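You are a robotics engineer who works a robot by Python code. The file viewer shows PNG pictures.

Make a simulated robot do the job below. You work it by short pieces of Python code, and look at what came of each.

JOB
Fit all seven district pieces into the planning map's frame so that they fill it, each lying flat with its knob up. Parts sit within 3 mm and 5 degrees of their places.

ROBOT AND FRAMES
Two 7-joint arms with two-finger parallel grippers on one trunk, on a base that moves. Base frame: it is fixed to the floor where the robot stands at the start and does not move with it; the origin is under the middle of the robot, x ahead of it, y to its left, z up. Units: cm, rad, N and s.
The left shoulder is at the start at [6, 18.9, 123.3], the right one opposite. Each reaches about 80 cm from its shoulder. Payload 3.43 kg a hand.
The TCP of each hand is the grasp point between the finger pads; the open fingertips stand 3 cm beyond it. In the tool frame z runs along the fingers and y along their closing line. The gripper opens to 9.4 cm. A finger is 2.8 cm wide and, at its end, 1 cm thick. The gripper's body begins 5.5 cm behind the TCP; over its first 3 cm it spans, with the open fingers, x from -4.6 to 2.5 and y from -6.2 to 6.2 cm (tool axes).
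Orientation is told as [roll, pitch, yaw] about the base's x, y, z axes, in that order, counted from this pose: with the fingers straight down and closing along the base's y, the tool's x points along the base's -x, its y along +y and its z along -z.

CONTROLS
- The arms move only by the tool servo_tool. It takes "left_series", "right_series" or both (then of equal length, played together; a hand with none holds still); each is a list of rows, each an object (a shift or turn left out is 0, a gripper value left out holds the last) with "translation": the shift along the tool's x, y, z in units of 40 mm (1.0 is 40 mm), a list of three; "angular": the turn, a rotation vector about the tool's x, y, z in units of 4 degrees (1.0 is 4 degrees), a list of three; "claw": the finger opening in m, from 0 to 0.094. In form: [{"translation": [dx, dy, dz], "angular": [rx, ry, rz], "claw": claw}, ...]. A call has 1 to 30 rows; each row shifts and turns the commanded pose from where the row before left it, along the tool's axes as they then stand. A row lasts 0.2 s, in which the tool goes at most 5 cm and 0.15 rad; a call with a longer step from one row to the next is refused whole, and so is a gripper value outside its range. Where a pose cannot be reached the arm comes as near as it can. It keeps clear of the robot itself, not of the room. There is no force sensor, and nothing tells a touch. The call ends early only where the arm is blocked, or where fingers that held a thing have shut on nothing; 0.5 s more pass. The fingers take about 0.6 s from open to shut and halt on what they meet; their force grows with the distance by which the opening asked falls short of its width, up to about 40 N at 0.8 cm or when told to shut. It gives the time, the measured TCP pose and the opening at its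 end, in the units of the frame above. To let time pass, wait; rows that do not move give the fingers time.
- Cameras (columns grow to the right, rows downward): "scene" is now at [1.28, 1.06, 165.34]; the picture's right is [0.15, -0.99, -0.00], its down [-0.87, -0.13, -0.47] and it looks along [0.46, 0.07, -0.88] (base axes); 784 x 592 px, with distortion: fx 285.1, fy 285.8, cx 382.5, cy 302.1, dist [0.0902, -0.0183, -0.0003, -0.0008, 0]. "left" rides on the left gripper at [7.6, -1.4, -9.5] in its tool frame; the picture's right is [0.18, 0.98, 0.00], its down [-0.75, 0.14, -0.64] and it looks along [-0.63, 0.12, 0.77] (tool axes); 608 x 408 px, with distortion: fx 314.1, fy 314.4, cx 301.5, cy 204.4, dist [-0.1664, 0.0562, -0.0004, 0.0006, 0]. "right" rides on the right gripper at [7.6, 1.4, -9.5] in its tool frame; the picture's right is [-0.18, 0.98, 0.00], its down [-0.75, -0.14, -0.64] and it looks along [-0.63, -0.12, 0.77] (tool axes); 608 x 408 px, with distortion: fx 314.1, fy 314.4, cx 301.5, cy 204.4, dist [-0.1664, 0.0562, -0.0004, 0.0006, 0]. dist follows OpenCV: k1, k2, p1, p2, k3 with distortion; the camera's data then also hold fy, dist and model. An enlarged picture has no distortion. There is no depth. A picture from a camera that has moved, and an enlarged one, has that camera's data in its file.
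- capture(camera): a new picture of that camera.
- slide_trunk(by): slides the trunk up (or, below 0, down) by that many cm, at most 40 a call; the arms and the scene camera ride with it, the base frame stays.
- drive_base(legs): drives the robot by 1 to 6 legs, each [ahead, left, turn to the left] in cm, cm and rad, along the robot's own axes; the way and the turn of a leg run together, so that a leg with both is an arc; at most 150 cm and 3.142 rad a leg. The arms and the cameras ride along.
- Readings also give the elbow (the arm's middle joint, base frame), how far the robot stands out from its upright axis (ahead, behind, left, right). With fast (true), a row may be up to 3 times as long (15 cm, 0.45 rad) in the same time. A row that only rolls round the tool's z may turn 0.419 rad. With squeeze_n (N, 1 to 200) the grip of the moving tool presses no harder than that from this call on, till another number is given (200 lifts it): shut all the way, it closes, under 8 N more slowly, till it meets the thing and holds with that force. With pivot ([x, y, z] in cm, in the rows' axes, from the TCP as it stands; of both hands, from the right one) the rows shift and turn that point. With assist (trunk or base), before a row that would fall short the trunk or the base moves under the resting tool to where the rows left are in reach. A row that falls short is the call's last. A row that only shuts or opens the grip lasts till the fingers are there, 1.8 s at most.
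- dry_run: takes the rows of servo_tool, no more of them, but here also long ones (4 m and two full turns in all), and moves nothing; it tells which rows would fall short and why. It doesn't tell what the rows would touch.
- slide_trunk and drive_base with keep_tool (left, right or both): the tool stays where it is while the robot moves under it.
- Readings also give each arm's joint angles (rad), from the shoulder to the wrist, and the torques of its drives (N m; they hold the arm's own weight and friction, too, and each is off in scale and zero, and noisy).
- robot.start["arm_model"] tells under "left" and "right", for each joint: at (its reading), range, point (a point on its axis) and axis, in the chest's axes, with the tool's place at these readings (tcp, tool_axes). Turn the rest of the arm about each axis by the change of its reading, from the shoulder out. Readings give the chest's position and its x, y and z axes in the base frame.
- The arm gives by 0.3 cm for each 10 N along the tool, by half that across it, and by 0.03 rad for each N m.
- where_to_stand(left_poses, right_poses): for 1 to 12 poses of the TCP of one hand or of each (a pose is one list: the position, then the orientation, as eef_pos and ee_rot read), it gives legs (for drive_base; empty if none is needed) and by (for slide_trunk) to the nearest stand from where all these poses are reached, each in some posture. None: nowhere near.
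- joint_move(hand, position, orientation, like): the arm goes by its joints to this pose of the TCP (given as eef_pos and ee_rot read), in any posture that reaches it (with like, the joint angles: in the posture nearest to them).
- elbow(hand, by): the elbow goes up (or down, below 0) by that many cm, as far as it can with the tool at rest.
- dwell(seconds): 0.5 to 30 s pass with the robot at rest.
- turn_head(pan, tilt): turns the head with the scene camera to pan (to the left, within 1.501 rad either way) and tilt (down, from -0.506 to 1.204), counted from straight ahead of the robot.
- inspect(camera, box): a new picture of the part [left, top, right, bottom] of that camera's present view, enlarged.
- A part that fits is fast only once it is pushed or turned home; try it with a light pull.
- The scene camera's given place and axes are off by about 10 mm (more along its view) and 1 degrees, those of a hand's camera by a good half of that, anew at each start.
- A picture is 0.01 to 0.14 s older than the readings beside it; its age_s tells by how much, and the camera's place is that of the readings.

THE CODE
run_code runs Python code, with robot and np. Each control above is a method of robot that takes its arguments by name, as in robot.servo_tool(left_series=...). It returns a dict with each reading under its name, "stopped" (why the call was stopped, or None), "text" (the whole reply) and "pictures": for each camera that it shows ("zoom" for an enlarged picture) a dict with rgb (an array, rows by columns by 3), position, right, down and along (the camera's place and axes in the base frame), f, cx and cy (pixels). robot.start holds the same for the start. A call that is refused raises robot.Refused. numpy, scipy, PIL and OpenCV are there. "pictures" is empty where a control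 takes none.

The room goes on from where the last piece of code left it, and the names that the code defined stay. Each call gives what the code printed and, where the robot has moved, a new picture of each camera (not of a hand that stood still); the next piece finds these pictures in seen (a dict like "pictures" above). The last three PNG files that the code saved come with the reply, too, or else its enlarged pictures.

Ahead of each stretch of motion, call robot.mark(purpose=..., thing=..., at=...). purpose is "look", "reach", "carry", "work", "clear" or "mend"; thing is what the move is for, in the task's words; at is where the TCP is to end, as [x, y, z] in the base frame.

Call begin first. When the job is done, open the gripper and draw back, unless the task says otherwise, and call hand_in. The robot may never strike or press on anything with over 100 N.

Request:
begin()

```text
The code runs in /workdir/runs/start0.
t: 0.0
left_eef_pos: [39.74, 11.53, 100.71]
left_ee_rot: [0.002, 0.002, 0.001]
left_opening: 9.41
left_joint angles: [-0.215, 0.433, 0.443, 1.883, 0.0, 0.38, 0.215]
left_joint torques: [0.59, -9.85, -8.99, -2.63, -0.04, 0.09, -0.03]
left_elbow: [26.58, 14.49, 145.18]
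right_eef_pos: [32.4, -13.47, 105.7]
right_ee_rot: [0.001, 0.003, -0.001]
right_opening: 9.42
right_joint angles: [-0.208, 0.15, 0.428, 2.201, 0.0, 0.365, 0.209]
right_joint torques: [0.13, -8.31, -7.4, -2.79, -0.11, 0.08, 0.05]
right_elbow: [19.56, -16.04, 150.4]
trunk travel left (down, up): [-80.5, 18.5]
robot x, y, heading: [0.03, 0.24, -0.0]
stands out: [44.5, 23.0, 26.7, 26.7]
chest position: [0.19, -0.03, 123.32]
chest axes: [[1.0, 0.0, -0.0013], [0.0, 1.0, 0.0001], [0.0013, -0.0001, 1.0]]
head pan, tilt: [0.152, 1.082]
at 0 s; pictures: scene, right, left
```

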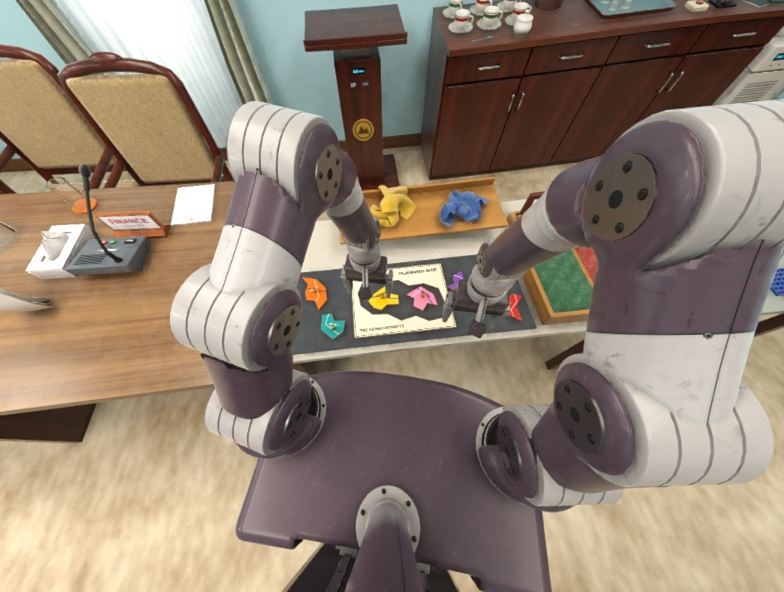

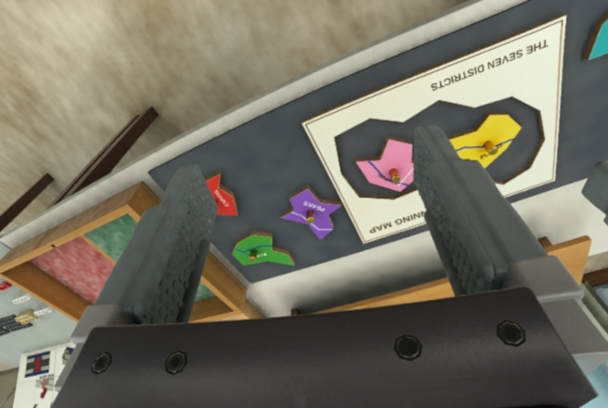

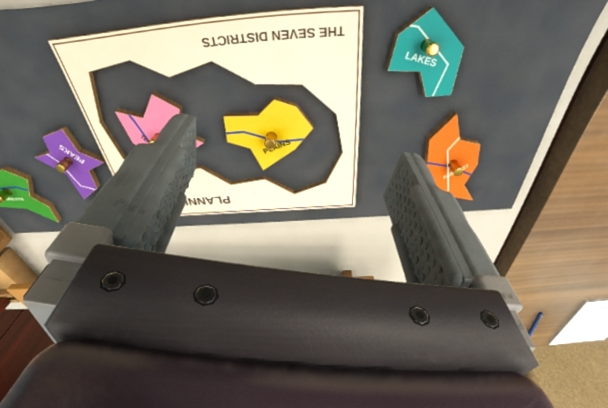

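```python
import pprint
s=robot.start
print(s.keys())
for k,v in s['pictures'].items():
    print(k,{a:b for a,b in v.items() if a!='rgb'})
pprint.pprint(s['arm_model'])
r=robot.inspect(camera='scene',box=[285,240,545,370])
print({a:b for a,b in r['pictures']['zoom'].items() if a!='rgb'}, r['pictures']['zoom']['rgb'].shape)
z0=r['pictures']['zoom']
r=robot.inspect(camera='left',box=[40,0,380,230])
z1=r['pictures']['zoom']
r=robot.inspect(camera='right',box=[290,10,590,250])
z2=r['pictures']['zoom']
print(r['text'])
```

```text
dict_keys(['stopped', 'text', 't', 'left_eef_pos', 'left_ee_rot', 'left_opening', 'left_joint angles', 'left_joint torques', 'left_elbow', 'right_eef_pos', 'right_ee_rot', 'right_opening', 'right_joint angles', 'right_joint torques', 'right_elbow', 'trunk travel left (down, up)', 'robot x, y, heading', 'stands out', 'chest position', 'chest axes', 'head pan, tilt', 'pictures', 'arm_model'])
scene {'position': array([  1.28,   1.06, 165.34]), 'right': array([ 1.508e-01, -9.886e-01, -3.000e-04]), 'down': array([-0.8738, -0.1331, -0.4678]), 'along': array([ 0.4624,  0.0708, -0.8839]), 'f': 285.1, 'cx': 382.5, 'cy': 302.1, 'fy': 285.8, 'dist': array([ 0.0902, -0.0183, -0.0003, -0.0008,  0.    ]), 'model': 'radial', 'age_s': 0.105}
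right {'position': array([ 24.75, -11.72, 115.28]), 'right': array([0.1844, 0.9828, 0.0017]), 'down': array([ 0.7538, -0.1426,  0.6414]), 'along': array([ 0.6306, -0.1171, -0.7672]), 'f': 314.1, 'cx': 301.5, 'cy': 204.4, 'fy': 314.4, 'dist': array([-0.1664,  0.0562, -0.0004,  0.0006,  0.    ]), 'model': 'radial', 'age_s': 0.116}
left {'position': array([ 32.13,  10.15, 110.24]), 'right': array([-1.845e-01,  9.828e-01,  6.000e-04]), 'down': array([0.755 , 0.1414, 0.6403]), 'along': array([ 0.6292,  0.1187, -0.7681]), 'f': 314.1, 'cx': 301.5, 'cy': 204.4, 'fy': 314.4, 'dist': array([-0.1664,  0.0562, -0.0004,  0.0006,  0.    ]), 'model': 'radial', 'age_s': 0.115}
{'left': {'at': [-0.21398,
                 0.43354,
                 0.44384,
                 1.88321,
                 -0.00035,
                 0.38083,
                 0.21433],
          'axis': [[-0.0013, 0.0001, 1.0],
                   [0.2124, 0.9772, 0.0002],
                   [0.2124, 0.9772, 0.0002],
                   [0.2124, 0.9772, 0.0002],
                   [-0.3646, 0.079, 0.9278],
                   [0.2127, 0.9771, 0.0003],
                   [-0.0016, 0.0, 1.0]],
          'point': [[5.85, 18.89, -9.95],
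                    [5.84, 18.89, 0.05],
                    [12.33, 17.48, 14.46],
                    [26.42, 14.41, 21.96],
                    [32.72, 13.04, 15.23],
                    [39.43, 11.59, -1.84],
                    [39.44, 11.59, -8.84]],
          'range': [[-2.25147, 2.25147],
                    [-0.31416, 2.70526],
                    [-0.45379, 1.65806],
                    [0.03491, 2.56563],
                    [-2.86234, 2.86234],
                    [-2.00713, 0.95993],
                    [-3.00197, 3.00197]],
          'slides': [False, False, False, False, False, False, False],
          'tcp': [39.46, 11.59, -22.34],
          'tool_axes': [[-1.0, 0.0001, -0.0016],
                        [0.0001, 1.0, 0.0],
                        [0.0016, 0.0, -1.0]]},
 'right': {'at': [-0.20857,
                  0.14957,
                  0.42743,
                  2.20016,
                  -0.00035,
                  0.36408,
                  0.20857],
           'axis': [[0.0013, -0.0001, -1.0],
                    [-0.207, 0.9783, -0.0003],
                    [-0.207, 0.9783, -0.0003],
                    [-0.207, 0.9783, -0.0003],
                    [0.3499, 0.0737, -0.9339],
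                    [-0.2073, 0.9783, -0.0004],
                    [0.0017, -0.0001, -1.0]],
           'point': [[5.85, -18.88, -9.95],
                     [5.84, -18.87, 0.05],
                     [8.13, -18.38, 15.75],
                     [19.43, -15.99, 27.18],
                     [25.63, -14.68, 20.34],
                     [32.06, -13.32, 3.16],
                     [32.08, -13.32, -3.84]],
           'range': [[-2.25147, 2.25147],
                     [-0.31416, 2.70526],
                     [-0.45379, 1.65806],
                     [0.03491, 2.56563],
                     [-2.86234, 2.86234],
                     [-2.00713, 0.95993],
                     [-3.00197, 3.00197]],
           'slides': [False, False, False, False, False, False, False],
           'tcp': [32.1, -13.33, -17.34],
           'tool_axes': [[-1.0, -0.0002, -0.0017],
                         [-0.0002, 1.0, -0.0001],
                         [0.0017, -0.0001, -1.0]]}}
{'position': array([  1.28,   1.06, 165.34]), 'right': array([ 1.508e-01, -9.886e-01, -3.000e-04]), 'down': array([-0.8738, -0.1331, -0.4678]), 'along': array([ 0.4624,  0.0708, -0.8839]), 'f': 876.5, 'cx': 296.4, 'cy': 286.7, 'age_s': 0.105} (591, 784, 3)
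1.50 times; it has an f, cx and cy of its own
at 0 s; pictures: 002_zoom.png, 003_zoom.png, 004_zoom.png
```

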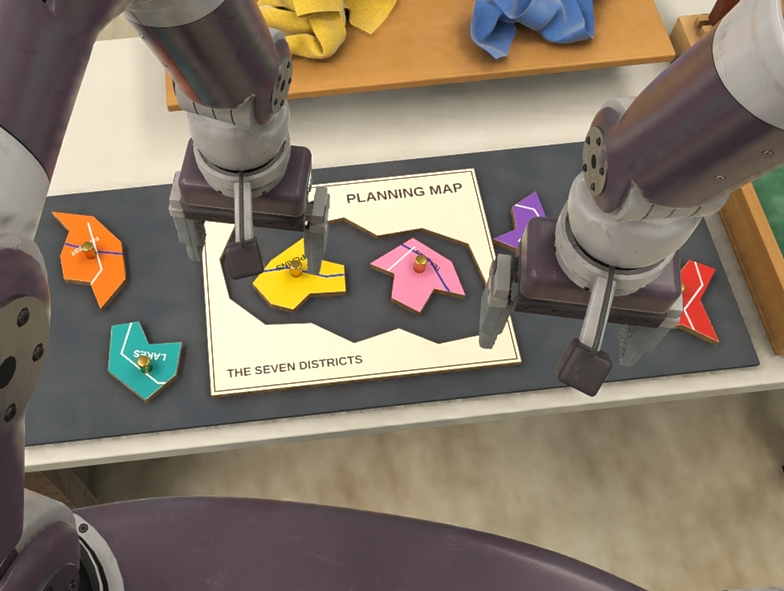

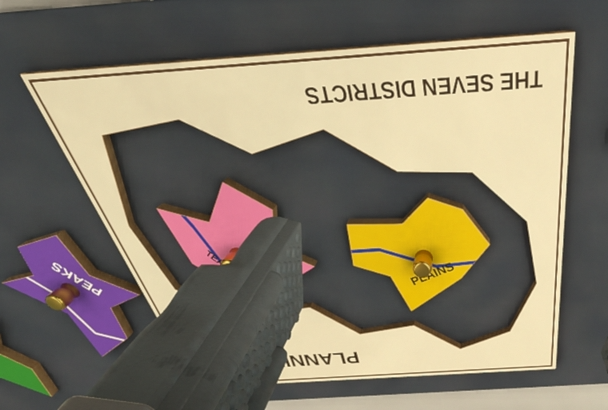

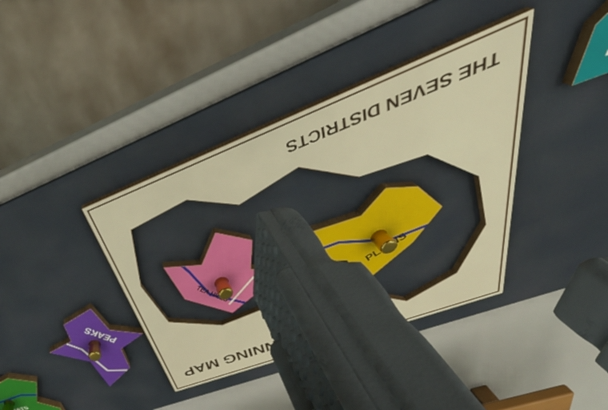

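```python
import cv2
from PIL import Image
from scipy.optimize import least_squares
from scipy.spatial.transform import Rotation as Rot
def camK(p):
    return np.array([[p['f'],0,p['cx']],[0,p.get('fy',p['f']),p['cy']],[0,0,1.]])
def camR(p):
    R=np.array([p['right'],p['down'],p['along']],float)
    U,_,Vt=np.linalg.svd(R); return U@Vt
def ray(p,uv):
    uv=np.array(uv,float).reshape(-1,1,2)
    d=p.get('dist')
    n=cv2.undistortPointsIter(uv,camK(p),np.array(d) if d is not None else np.zeros(5),None,None,(3,50,1e-9)).reshape(-1,2)
    v=np.c_[n,np.ones(len(n))]@camR(p)
    return v/np.linalg.norm(v,axis=1)[:,None]
def onz(p,uv,z):
    v=ray(p,uv); o=np.array(p['position'],float)
    return o+v*((z-o[2])/v[:,2])[:,None]
def proj(p,X):
    X=np.array(X,float).reshape(-1,3)
    c=(X-p['position'])@camR(p).T
    x=c[:,0]/c[:,2]; y=c[:,1]/c[:,2]
    d=p.get('dist')
    if d is not None:
        r2=x*x+y*y; k=1+d[0]*r2+d[1]*r2*r2+d[4]*r2**3
        x,y=x*k+2*d[2]*x*y+d[3]*(r2+2*x*x), y*k+d[2]*(r2+2*y*y)+2*d[3]*x*y
    return np.c_[p['f']*x+p['cx'],p.get('fy',p['f'])*y+p['cy']]
def tri(obs):
    A=np.zeros((3,3));b=np.zeros(3)
    for p,uv in obs:
        v=ray(p,uv)[0];M=np.eye(3)-np.outer(v,v);A+=M;b+=M@p['position']
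    X=np.linalg.solve(A,b)
    return X,[np.round(proj(p,X)[0]-uv,1) for p,uv in obs]
print(tri([(z0,(211,395)),(z1,(575,32)),(z2,(534,9))]))
print(tri([(z0,(522,362)),(z1,(20,73)),(z2,(82,208))]))
print(tri([(z1,(575,32)),(z2,(534,9))]))
print(tri([(z1,(20,73)),(z2,(82,208))]))
print(tri([(z1,(556,369)),(z2,(503,293))]))
print(tri([(z0,(476,168)),(z2,(176,392))]))
for k in (z0,z1,z2): print({a:b for a,b in k.items() if a!='rgb'})
```

```text
(array([33.49820329, 15.75403476, 78.66729436]), [array([-5.9, -9.5]), array([ -3.6, -18.4]), array([-8.6, -0.7])])
(array([ 42.70739904, -16.25010611,  75.89045402]), [array([-14.3,  -3.5]), array([-7.8, -0.2]), array([-14.2,  -0.6])])
(array([33.95047707, 16.29812451, 78.5768776 ]), [array([ 3.3, -6. ]), array([-3.3,  5.6])])
(array([ 42.33338124, -14.89044107,  77.13611428]), [array([-0.2,  1.4]), array([ 0., -1.])])
(array([56.39076185, 21.68566824, 79.80234562]), [array([-0.4,  1.2]), array([ 0.1, -1.2])])
(array([61.98639399, -9.53361794, 82.76630826]), [array([-7.9,  5. ]), array([-6.8,  7.6])])
{'position': array([  1.28,   1.06, 165.34]), 'right': array([ 1.508e-01, -9.886e-01, -3.000e-04]), 'down': array([-0.8738, -0.1331, -0.4678]), 'along': array([ 0.4624,  0.0708, -0.8839]), 'f': 876.5, 'cx': 296.4, 'cy': 286.7, 'age_s': 0.105}
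{'position': array([ 32.13,  10.15, 110.24]), 'right': array([-1.845e-01,  9.828e-01,  6.000e-04]), 'down': array([0.755 , 0.1414, 0.6403]), 'along': array([ 0.6292,  0.1187, -0.7681]), 'f': 492.0, 'cx': 471.5, 'cy': 364.6, 'age_s': 0.115}
{'position': array([ 24.75, -11.72, 115.28]), 'right': array([0.1844, 0.9828, 0.0017]), 'down': array([ 0.7538, -0.1426,  0.6414]), 'along': array([ 0.6306, -0.1171, -0.7672]), 'f': 472.6, 'cx': 81.3, 'cy': 331.9, 'age_s': 0.116}
at 0 s; pictures: none, as the robot has not moved
```

```python
import time, pickle
SZ={'scene':(784,592),'left':(608,408),'right':(608,408)}
def mosaic(cam,box,zoom=4):
    W,H=SZ[cam]; tw,th=W/zoom,H/zoom
    nx=max(1,int(np.ceil((box[2]-box[0]-tw)/(tw*0.85)))+1); ny=max(1,int(np.ceil((box[3]-box[1]-th)/(th*0.85)))+1)
    tiles=[]
    for y in np.linspace(box[1],max(box[1],box[3]-th),ny):
        for x in np.linspace(box[0],max(box[0],box[2]-tw),nx):
            x=min(x,W-tw);y=min(y,H-th)
            tiles.append(robot.inspect(camera=cam,box=[int(x),int(y),int(x+tw),int(y+th)])['pictures']['zoom'])
    f=np.mean([t['f'] for t in tiles])
    x0=min(-t['cx']/t['f'] for t in tiles);x1=max((t['rgb'].shape[1]-t['cx'])/t['f'] for t in tiles)
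    y0=min(-t['cy']/t['f'] for t in tiles);y1=max((t['rgb'].shape[0]-t['cy'])/t['f'] for t in tiles)
    w,h=int((x1-x0)*f),int((y1-y0)*f);cx,cy=-x0*f,-y0*f
    acc=np.zeros((h,w,3),np.float32);wt=np.zeros((h,w),np.float32)
    for t in tiles:
        k=f/t['f'];M=np.array([[k,0,cx-k*t['cx']],[0,k,cy-k*t['cy']]])
        hh,ww=t['rgb'].shape[:2]
        m=np.minimum.outer(np.minimum(np.arange(hh),np.arange(hh)[::-1]),np.minimum(np.arange(ww),np.arange(ww)[::-1])).astype(np.float32)
        m=np.clip(m-1,0,30)
        a=cv2.warpAffine(t['rgb'].astype(np.float32),M,(w,h),flags=cv2.INTER_CUBIC);b=cv2.warpAffine(m,M,(w,h))
        acc+=a*b[...,None];wt+=b
    out={k:tiles[0][k] for k in('position','right','down','along')}
    out.update(f=f,cx=cx,cy=cy,rgb=np.clip(acc/np.maximum(wt,1e-6)[...,None],0,255).astype(np.uint8),cam=cam,n=len(tiles))
    return out
t=time.time()
S0=mosaic('scene',[290,250,540,350],6);print(time.time()-t,S0['n'],S0['rgb'].shape)
L0=mosaic('left',[0,0,500,240],4);print(time.time()-t,L0['n'],L0['rgb'].shape)
R0=mosaic('right',[190,0,608,280],4);print(time.time()-t,R0['n'],R0['rgb'].shape)
for n,m in(('S0',S0),('L0',L0),('R0',R0)): Image.fromarray(m['rgb']).save(n+'.png')
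```

```text
5.339189291000366 6 (601, 1494, 3)
11.75606918334961 12 (976, 2004, 3)
20.242391109466553 16 (1145, 1684, 3)
at 0 s; pictures: S0.png, R0.png
```

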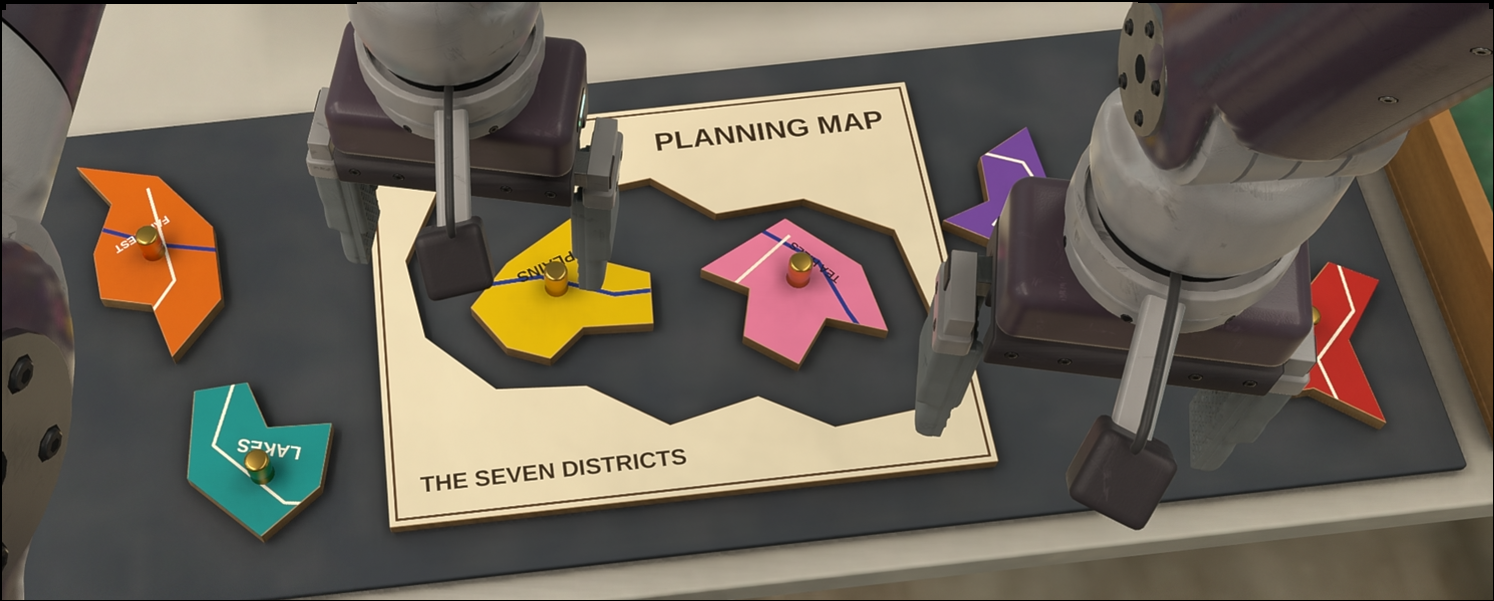

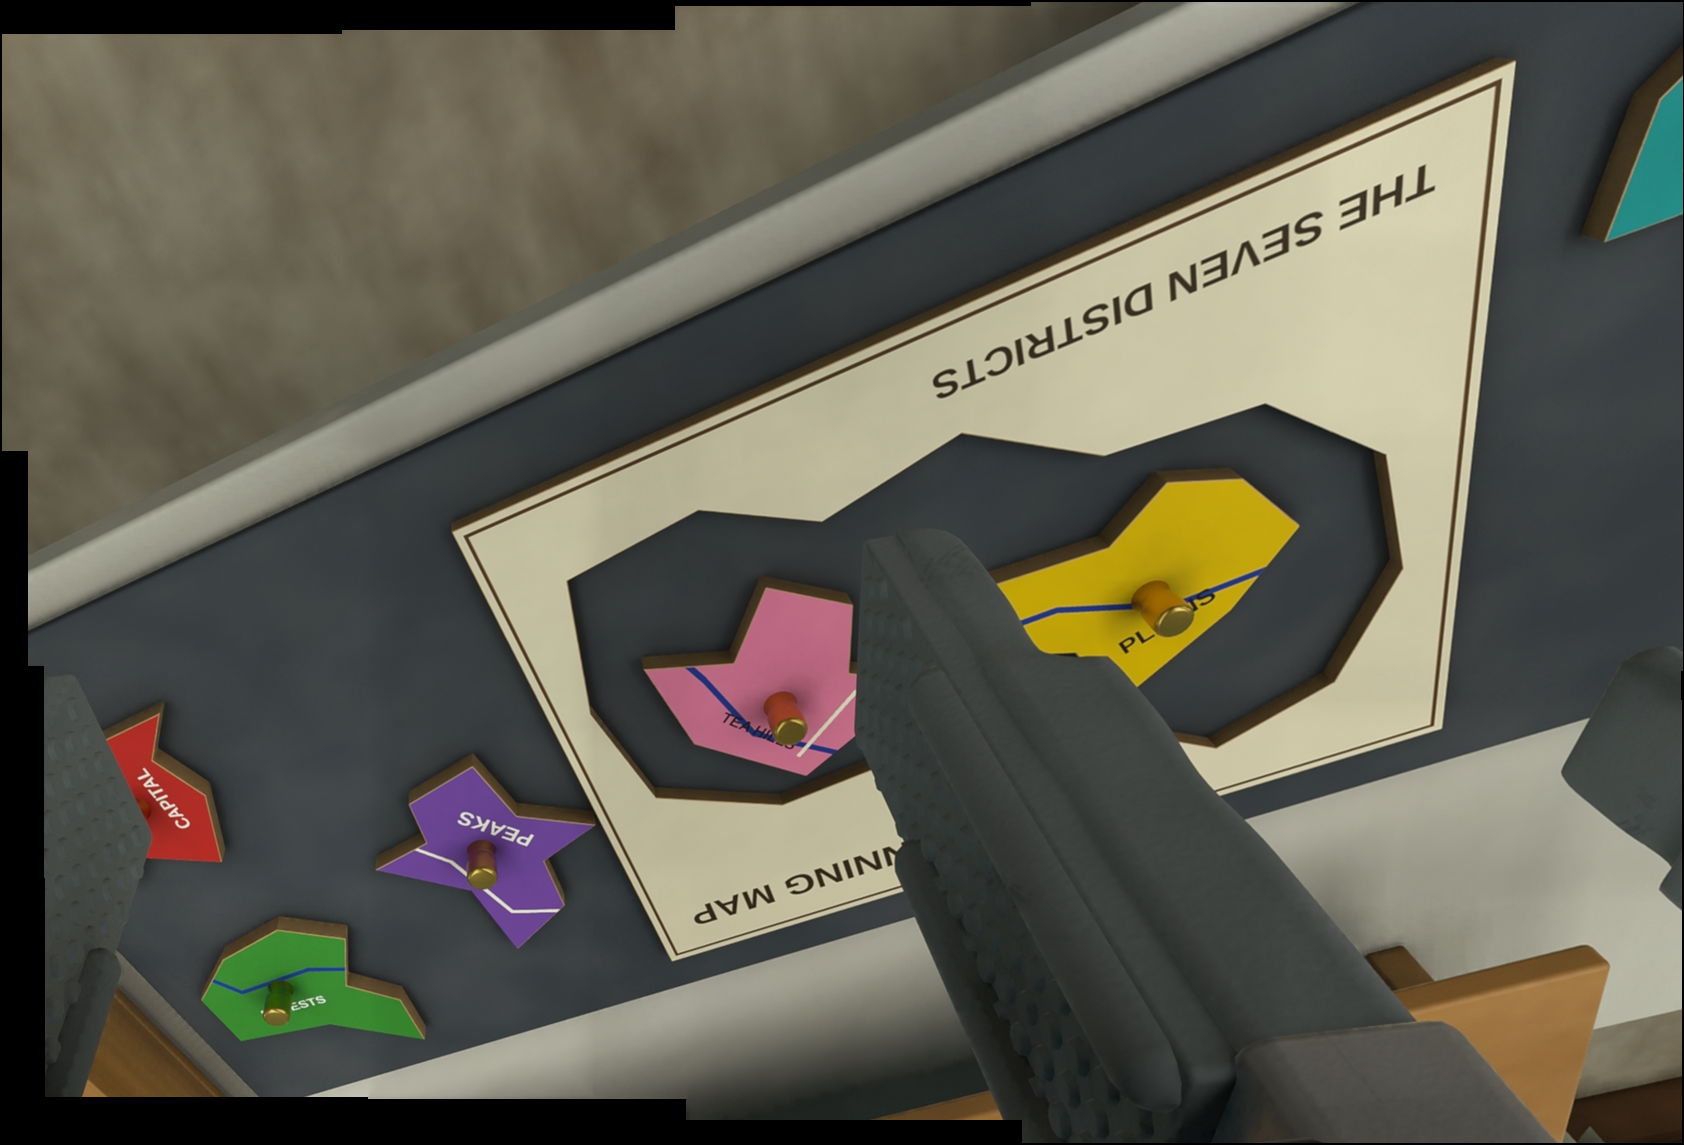

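View /workdir/runs/start0/L0.png

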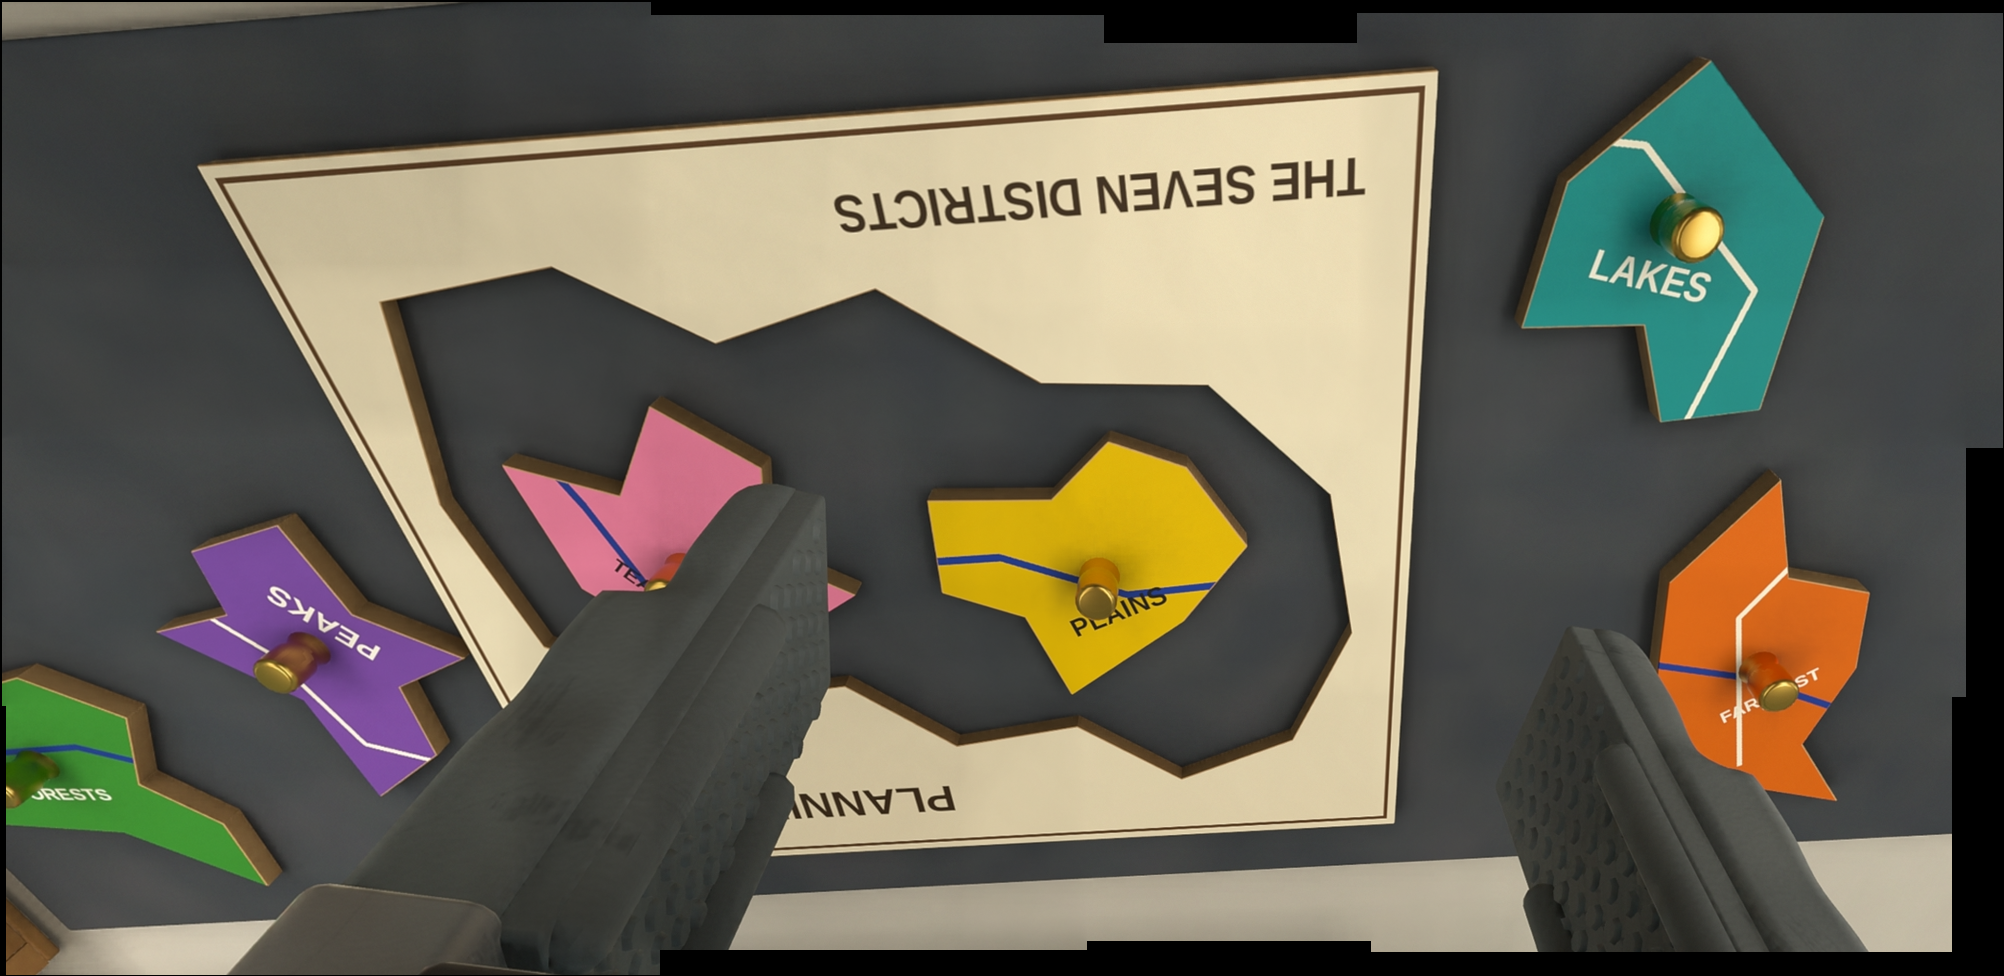

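```python
def P(s):
    d={}
    for it in s.split(';'):
        it=it.split()
        if it: d[it[0]]=np.array([float(it[1]),float(it[2])])
    return d
oL=P("FA 1438 71;FB 198 166;FD 1394 823;H0 380 302;H1 552 267;H2 716 343;H3 875 289;H4 1041 382;H5 1208 385;H6 1331 494;H7 1352 632;H8 1293 740;H9 1183 779;H10 1078 726;H11 958 746;H12 847 687;H15 441 505;Y0 928 500;Y1 1053 499;Y2 1108 441;Y3 1187 467;Y4 1247 546;Y5 1186 620;Y6 1072 694;Y7 1025 618;Y8 942 593;P0 503 465;P1 621 495;P2 650 406;P3 762 468;P5 856 595;T0 1711 61;T1 1567 182;T2 1522 328;T3 1645 325;T4 1661 422;T5 1760 409;T6 1824 217;O0 1780 480;O1 1669 582;O4 1836 800;O5 1802 744;O6 1857 667;O7 1869 593;O8 1787 577;U0 192 551;U1 277 526;U2 352 614;U3 463 658;U4 400 687;U5 436 757;U6 381 796;U7 305 699;U8 157 631;U9 227 614;G2 17 678;G3 127 717;G4 139 784;G5 223 823;G6 267 885;G7 125 832")
oS=P("FA 390 526;FB 997 461;FC 904 83;H1 836 426;H2 758 397;H3 670 424;H4 587 386;H5 497 388;H6 425 337;H7 407 260;H11 650 179;H12 716 213;H13 804 199;H14 895 231;Y0 653 324;Y1 582 326;Y2 550 359;Y3 504 348;Y4 472 308;Y8 651 272;P0 887 331;P1 825 318;P2 797 364;P3 742 338;P4 748 288;P5 701 270;P6 785 219;P7 862 266;T0 263 537;T1 322 486;T2 332 423;T3 268 426;T4 248 383;T5 194 391;T6 188 478;O0 174 357;O1 221 299;O2 215 226;O3 159 177;O4 77 167;O5 109 205;O6 94 260;O7 101 299;O8 153 307;U3 944 220;U4 983 201;U5 979 155;U6 1027 127")
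oR=P("FA 1516 62;FB 452 532;FC 672 961;FD 1441 728;H0 567 581;H1 698 510;H2 822 521;H3 962 433;H4 1105 455;H5 1265 404;H6 1386 455;H7 1403 568;H8 1334 682;H9 1216 748;H13 783 805;H14 655 797;H15 590 713;Y1 1109 547;Y2 1167 482;Y3 1243 478;Y4 1299 525;Y5 1233 608;P0 643 669;P1 734 662;P2 765 587;P3 852 604;P6 806 775;P7 694 743;U0 409 804;U1 472 767;U2 515 815;U3 594 825;U4 544 861;U5 564 906;U6 518 948;U7 468 889;U8 376 870;U9 424 843;G0 202 999;G1 224 959;G2 278 930;G3 346 938;G4 347 985;G5 401 999;G6 425 1039;G7 330 1024;G8 241 1040;T1 1660 99;T2 1605 242")
def corr(p,c):
    # c: 3 shift (camera axes, cm), 3 rotvec (camera axes)
    R=camR(p); q=dict(p)
    q['position']=np.array(p['position'])+c[:3]@R
    R2=Rot.from_rotvec(c[3:6]).as_matrix().T@R
    q['right'],q['down'],q['along']=R2
    return q
views=[(S0,oS),(L0,oL),(R0,oR)]
names=sorted(set(k for _,o in views for k in o))
X0={}
for p,o in views:
    for k in o: X0[k]=onz(p,o[k],78)[0][:2]
CI={'scene':0,'left':1,'right':2}
def res(x):
    c=x[:18].reshape(3,6);z=x[18];XY=dict(zip(names,x[19:].reshape(-1,2)))
    r=[]
    for p,o in views:
        q=corr(p,c[CI[p['cam']]]);ks=list(o)
        r.append(((proj(q,[[*XY[k],z] for k in ks])-np.array([o[k] for k in ks]))/1.0).ravel())
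    r.append(c[0]/np.array([.6,.6,1,.01,.01,.01]))
    for i in(1,2): r.append(c[i]/np.array([.35,.35,.5,.006,.006,.006]))
    return np.concatenate(r)
sol=least_squares(res,np.r_[np.zeros(18),78,np.concatenate([X0[k] for k in names])],loss='soft_l1')
x=sol.x;C=x[:18].reshape(3,6);ZT=x[18];XY=dict(zip(names,x[19:].reshape(-1,2)))
np.set_printoptions(precision=3,suppress=True,linewidth=150)
cov=np.linalg.inv(sol.jac.T@sol.jac)
print(C,ZT,np.sqrt(np.diag(cov))[:23],np.std(sol.fun),np.abs(sol.fun).max())
for a,b in(('FA','FB'),('FB','FC'),('FC','FD'),('FD','FA'),('FA','FC'),('FB','FD')): print(a,b,np.linalg.norm(XY[a]-XY[b]))
def ortho(p,z,x0,x1,y0,y1,s=20):
    xs=x1-(np.arange(int((x1-x0)*s)))/s; ys=y1-(np.arange(int((y1-y0)*s)))/s
    G=np.stack(np.meshgrid(xs,ys,indexing='ij'),-1)
    uv=proj(p,np.c_[G.reshape(-1,2),np.full(G.shape[0]*G.shape[1],z)]).reshape(*G.shape).astype(np.float32)
    return cv2.remap(p['rgb'],uv[...,0],uv[...,1],cv2.INTER_LINEAR)
ims=[ortho(corr(p,C[CI[p['cam']]]),ZT,28,72,-42,38,18) for p,_ in views]
for n,i in zip('SLR',ims): Image.fromarray(i).save(f'o{n}.png')
```

```text
[[ 0.109 -0.43   0.483  0.    -0.018  0.014]
 [ 0.157  0.309 -0.39   0.01   0.008 -0.001]
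 [-0.197 -0.558  0.243 -0.002 -0.014 -0.002]] 75.87192267920996 [0.426 0.494 0.935 0.004 0.005 0.005 0.321 0.409 0.491 0.003 0.004 0.004 0.343 0.423 0.434 0.003 0.005 0.004 0.869 0.483 0.424 0.559 0.43 ] 0.7733220302629618 4.7949011453459605
FA FB 33.89831170195964
FB FC 25.843262598518177
FC FD 33.88733411031904
FD FA 25.83064128053317
FA FC 42.647048277382076
FB FD 42.58840444384595
at 0 s; pictures: oS.png, oL.png, oR.png
```

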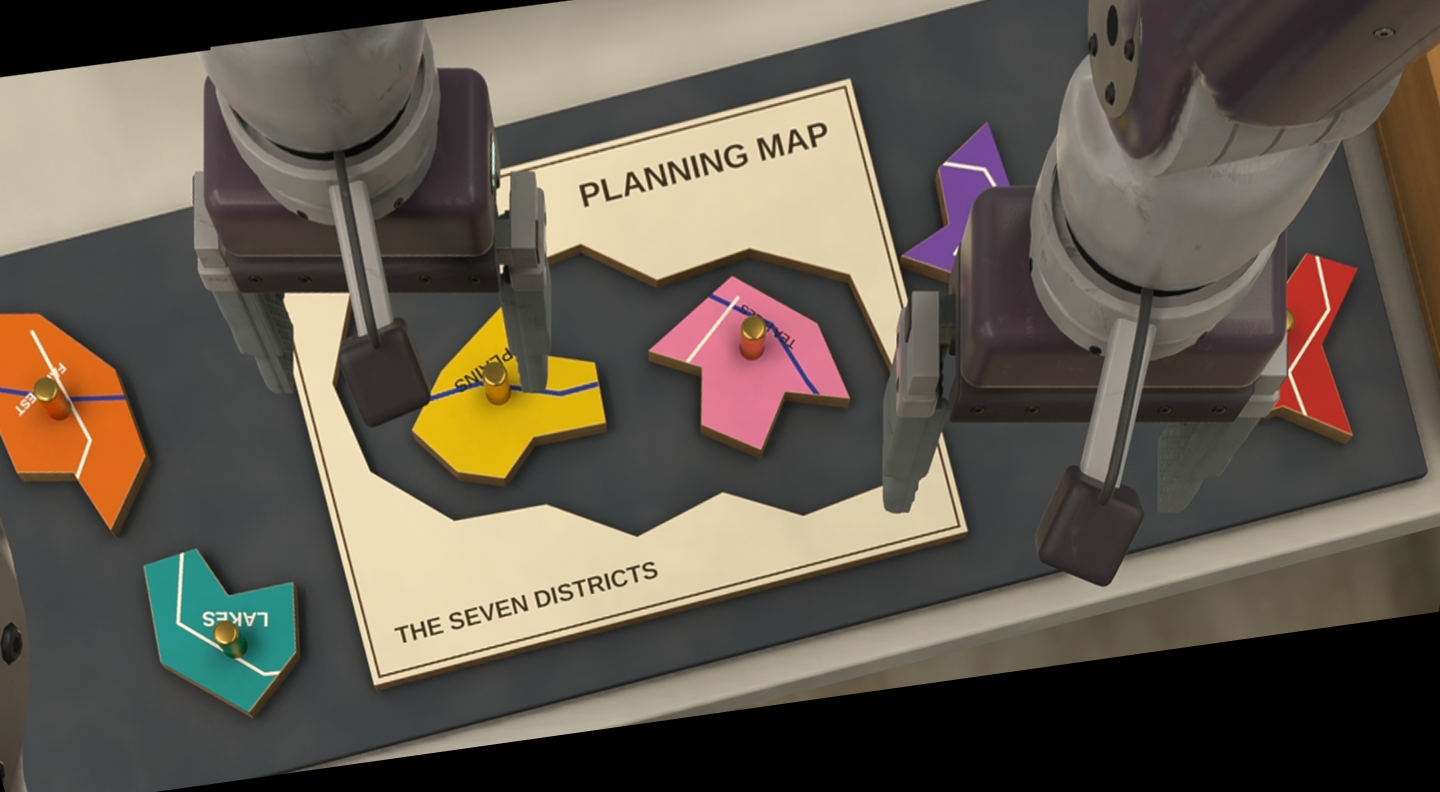

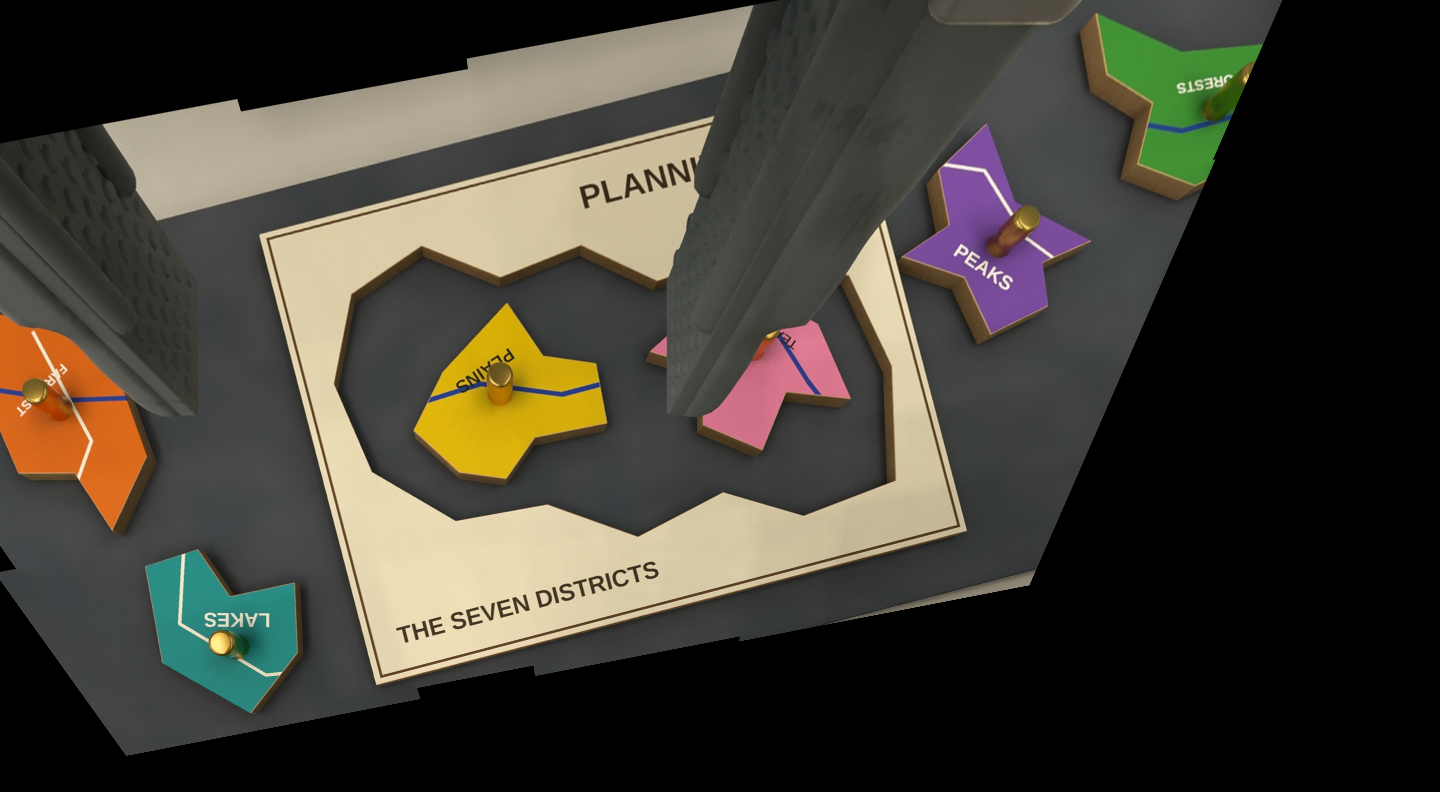

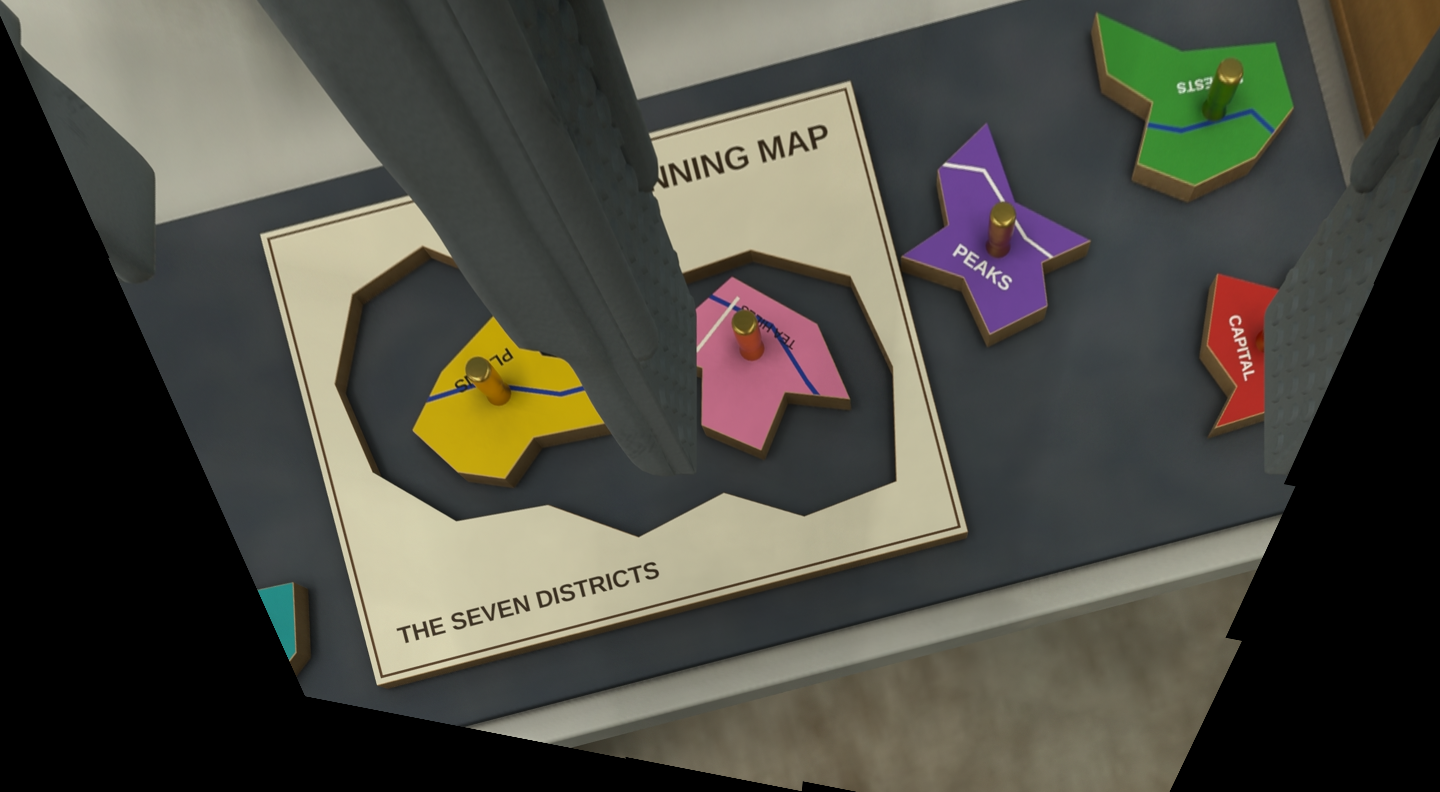

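```python
cS,cL,cR=[corr(p,C[CI[p['cam']]]) for p,_ in views]
poly={}
for a,n in(('H',16),('Y',9),('P',8),('T',7),('O',9),('U',10),('G',9)):
    poly[a]=np.array([XY[f'{a}{i}'] for i in range(n)])
o2w=lambda u,v:np.array([72-v/18,38-u/18])
poly['R']=np.array([o2w(*t) for t in[(1218,274),(1207,346),(1229,396),(1215,428),(1275,408),(1352,434),(1322,345),(1357,268),(1307,253),(1285,290)]])
def area(p): return 0.5*np.sum(p[:,0]*np.roll(p[:,1],-1)-p[:,1]*np.roll(p[:,0],-1))
for k,p in poly.items():
    e=np.roll(p,-1,0)-p;a=np.arctan2(e[:,1],e[:,0]);t=(a-np.roll(a,1)+np.pi)%(2*np.pi)-np.pi
    print(k,round(area(p),1),'len',np.round(np.linalg.norm(e,axis=1),1),'ang',np.round(180-np.degrees(t)*np.sign(area(p))))
print(sum(abs(area(p)) for k,p in poly.items() if k!='H'))
def R2(a): return np.array([[np.cos(a),-np.sin(a)],[np.sin(a),np.cos(a)]])
from scipy.signal import fftconvolve
from scipy import ndimage as ndi
sc=8;org=poly['H'].min(0)-2;shape=tuple(((poly['H'].max(0)+2-org)*sc).astype(int))
def rast(p,org=org,shape=shape):
    m=np.zeros(shape,np.uint8);cv2.fillPoly(m,[np.round((p-org)[:,::-1]*sc*16).astype(np.int32)],1,shift=4);return m
cen={k:p.mean(0) for k,p in poly.items()}
ker={}
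for k in 'YPTOUGR':
    for a in range(0,360,2):
        m=rast((poly[k]-cen[k])@R2(np.radians(a)).T,np.array([-8.,-8]),(129,129))
        ring=cv2.dilate(m,cv2.getStructuringElement(2,(7,7)))-m
        ker[k,a]=(ring.astype(np.float32)-3*m.astype(np.float32))
def best(occ,k):
    out=[]
    for a in range(0,360,2):
        s_=cv2.filter2D(np.pad(occ,64,constant_values=1).astype(np.float32),-1,ker[k,a])[64:-64,64:-64]
        i=np.unravel_index(s_.argmax(),s_.shape);out.append((float(s_[i]),k,a,org+np.array(i)/sc))
    return max(out,key=lambda t:t[0])
occ=1-rast(poly['H']);left=list('YPTOUGR');solp={}
while left:
    bs=sorted([best(occ,k) for k in left],key=lambda t:-t[0]);print([(round(b[0]),b[1],b[2],np.round(b[3],1)) for b in bs])
    _,k,a,t=bs[0];solp[k]=(np.radians(a),t);left.remove(k)
    occ=np.maximum(occ,rast((poly[k]-cen[k])@R2(np.radians(a)).T+t))
COL=dict(Y=(230,200,0),P=(240,130,170),T=(0,160,160),O=(240,120,20),U=(130,70,170),G=(60,170,60),R=(220,40,40),H=(255,255,255))
def draw(ps,fn):
    im=np.zeros((1000,1400,3),np.uint8);f=lambda p:np.c_[(21-p[:,1])*40,(62-p[:,0])*40]
    for k,p in ps.items():
        cv2.polylines(im,[np.round(f(p)*16).astype(np.int32)],True,COL[k[0]],1 if len(k)==1 else 2,cv2.LINE_AA,4)
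        if len(k)==1:
          for i,q in enumerate(f(p+(p.mean(0)-p)*(0.12 if k!='H' else -0.05))): cv2.putText(im,str(i),tuple(q.astype(int)),0,.4,COL[k[0]])
    Image.fromarray(im).save(fn)
draw({'H':poly['H'],**{k:(poly[k]-cen[k])@R2(a).T+t for k,(a,t) in solp.items()}},'sol.png')
```

```text
H -400.4 len [5.5 4.7 5.3 5.3 5.2 5.4 5.3 5.1 4.7 4.7 4.8 4.6 5.5 5.8 5.5 6.3] ang [109. 143. 223. 133. 209. 140. 143. 146. 135. 123. 224. 133. 223. 147. 130. 158.]
Y -57.6 len [4.1 2.8 2.7 3.4 3.6 5.3 3.5 3.  3.4] ang [ 91. 225. 116. 144. 108. 162.  78. 227. 108.]
P -53.1 len [3.6 3.5 3.6 3.2 3.  6.2 5.4 4.5] ang [ 61. 253.  89. 113. 252.  59. 109. 143.]
T 48.1 len [4.2 3.9 3.7 3.2 3.1 5.4 5.7] ang [ 98. 139.  81. 248. 106.  98. 130.]
O 65.2 len [4.5 5.1 5.2 5.2 3.7 3.6 3.1 3.2 3.8] ang [ 58. 137. 143. 145.  39. 232. 154. 115. 236.]
U -49.0 len [3.5 3.4 3.6 3.1 3.2 3.7 4.7 4.7 2.9 2.4] ang [110.  90. 225.  54. 245. 123.  66. 224.  51. 252.]
G -59.7 len [3.5 3.6 3.4 3.5 3.  3.5 5.2 5.2 3.8] ang [127. 153. 135.  96. 252. 132.  56. 209. 100.]
R 54.4 len [4.  3.  1.9 3.5 4.5 5.2 4.7 2.9 2.4 3.8] ang [ 85. 148. 227.  48. 217.  53. 223.  82. 104. 253.]
387.25300331206387
[(386, 'O', 148, array([50.8, 15. ])), (348, 'P', 230, array([48.1, -7. ])), (246, 'T', 196, array([53.5, -6.4])), (223, 'R', 278, array([47.2, -1.9])), (214, 'Y', 226, array([49.6, -7.5])), (203, 'G', 186, array([46.6,  8.4])), (202, 'U', 234, array([46.8, -1.1]))]
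[(361, 'G', 184, array([46.7,  8.1])), (348, 'P', 230, array([48.1, -7. ])), (348, 'U', 50, array([54.2,  9.3])), (246, 'T', 196, array([53.5, -6.4])), (223, 'R', 278, array([47.2, -1.9])), (214, 'Y', 226, array([49.6, -7.5]))]
[(434, 'U', 48, array([54.2,  9.4])), (348, 'P', 230, array([48.1, -7. ])), (254, 'Y', 160, array([47.7,  0.8])), (246, 'T', 196, array([53.5, -6.4])), (230, 'R', 278, array([47.2, -1.9]))]
[(348, 'P', 230, array([48.1, -7. ])), (272, 'R', 92, array([53.8,  1.3])), (257, 'Y', 160, array([47.7,  0.8])), (246, 'T', 196, array([53.5, -6.4]))]
[(426, 'T', 194, array([53.3, -6.5])), (353, 'Y', 160, array([47.7,  0.9])), (288, 'R', 92, array([53.8,  1.3]))]
[(366, 'R', 90, array([53.8,  1.5])), (357, 'Y', 160, array([47.7,  0.9]))]
[(353, 'Y', 160, array([47.7,  0.9]))]
at 0 s; pictures: sol.png
```

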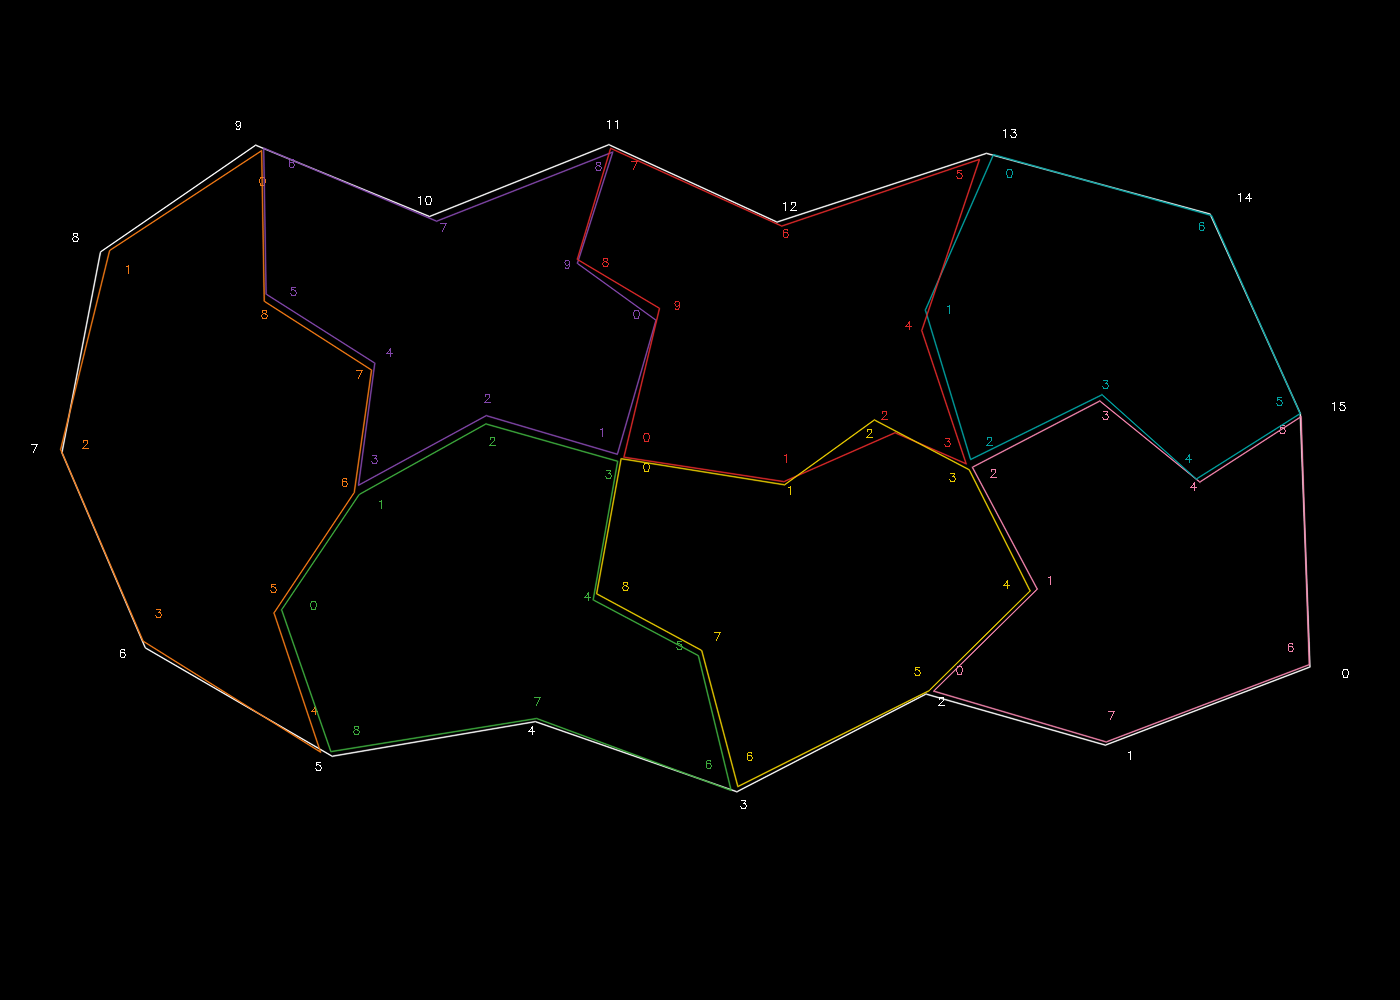

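```python
LF0=mosaic('left',[0,80,608,330],3); RF0=mosaic('right',[0,100,608,350],3)
a=robot.inspect(camera='left',box=[380,15,481,83])['pictures']['zoom']
b=robot.inspect(camera='left',box=[15,125,116,193])['pictures']['zoom']
c=robot.inspect(camera='right',box=[185,160,286,228])['pictures']['zoom']
d=robot.inspect(camera='right',box=[440,105,541,173])['pictures']['zoom']
f=lambda p:cv2.resize(p['rgb'],(912,612),interpolation=cv2.INTER_CUBIC)
Image.fromarray(np.vstack([np.hstack([f(a),f(b)]),np.hstack([f(c),f(d)])])).save('k.png')
Image.fromarray(RF0['rgb']).save('RF0.png');Image.fromarray(LF0['rgb']).save('LF0.png')
```

```text
at 0 s; pictures: k.png, RF0.png, LF0.png
```

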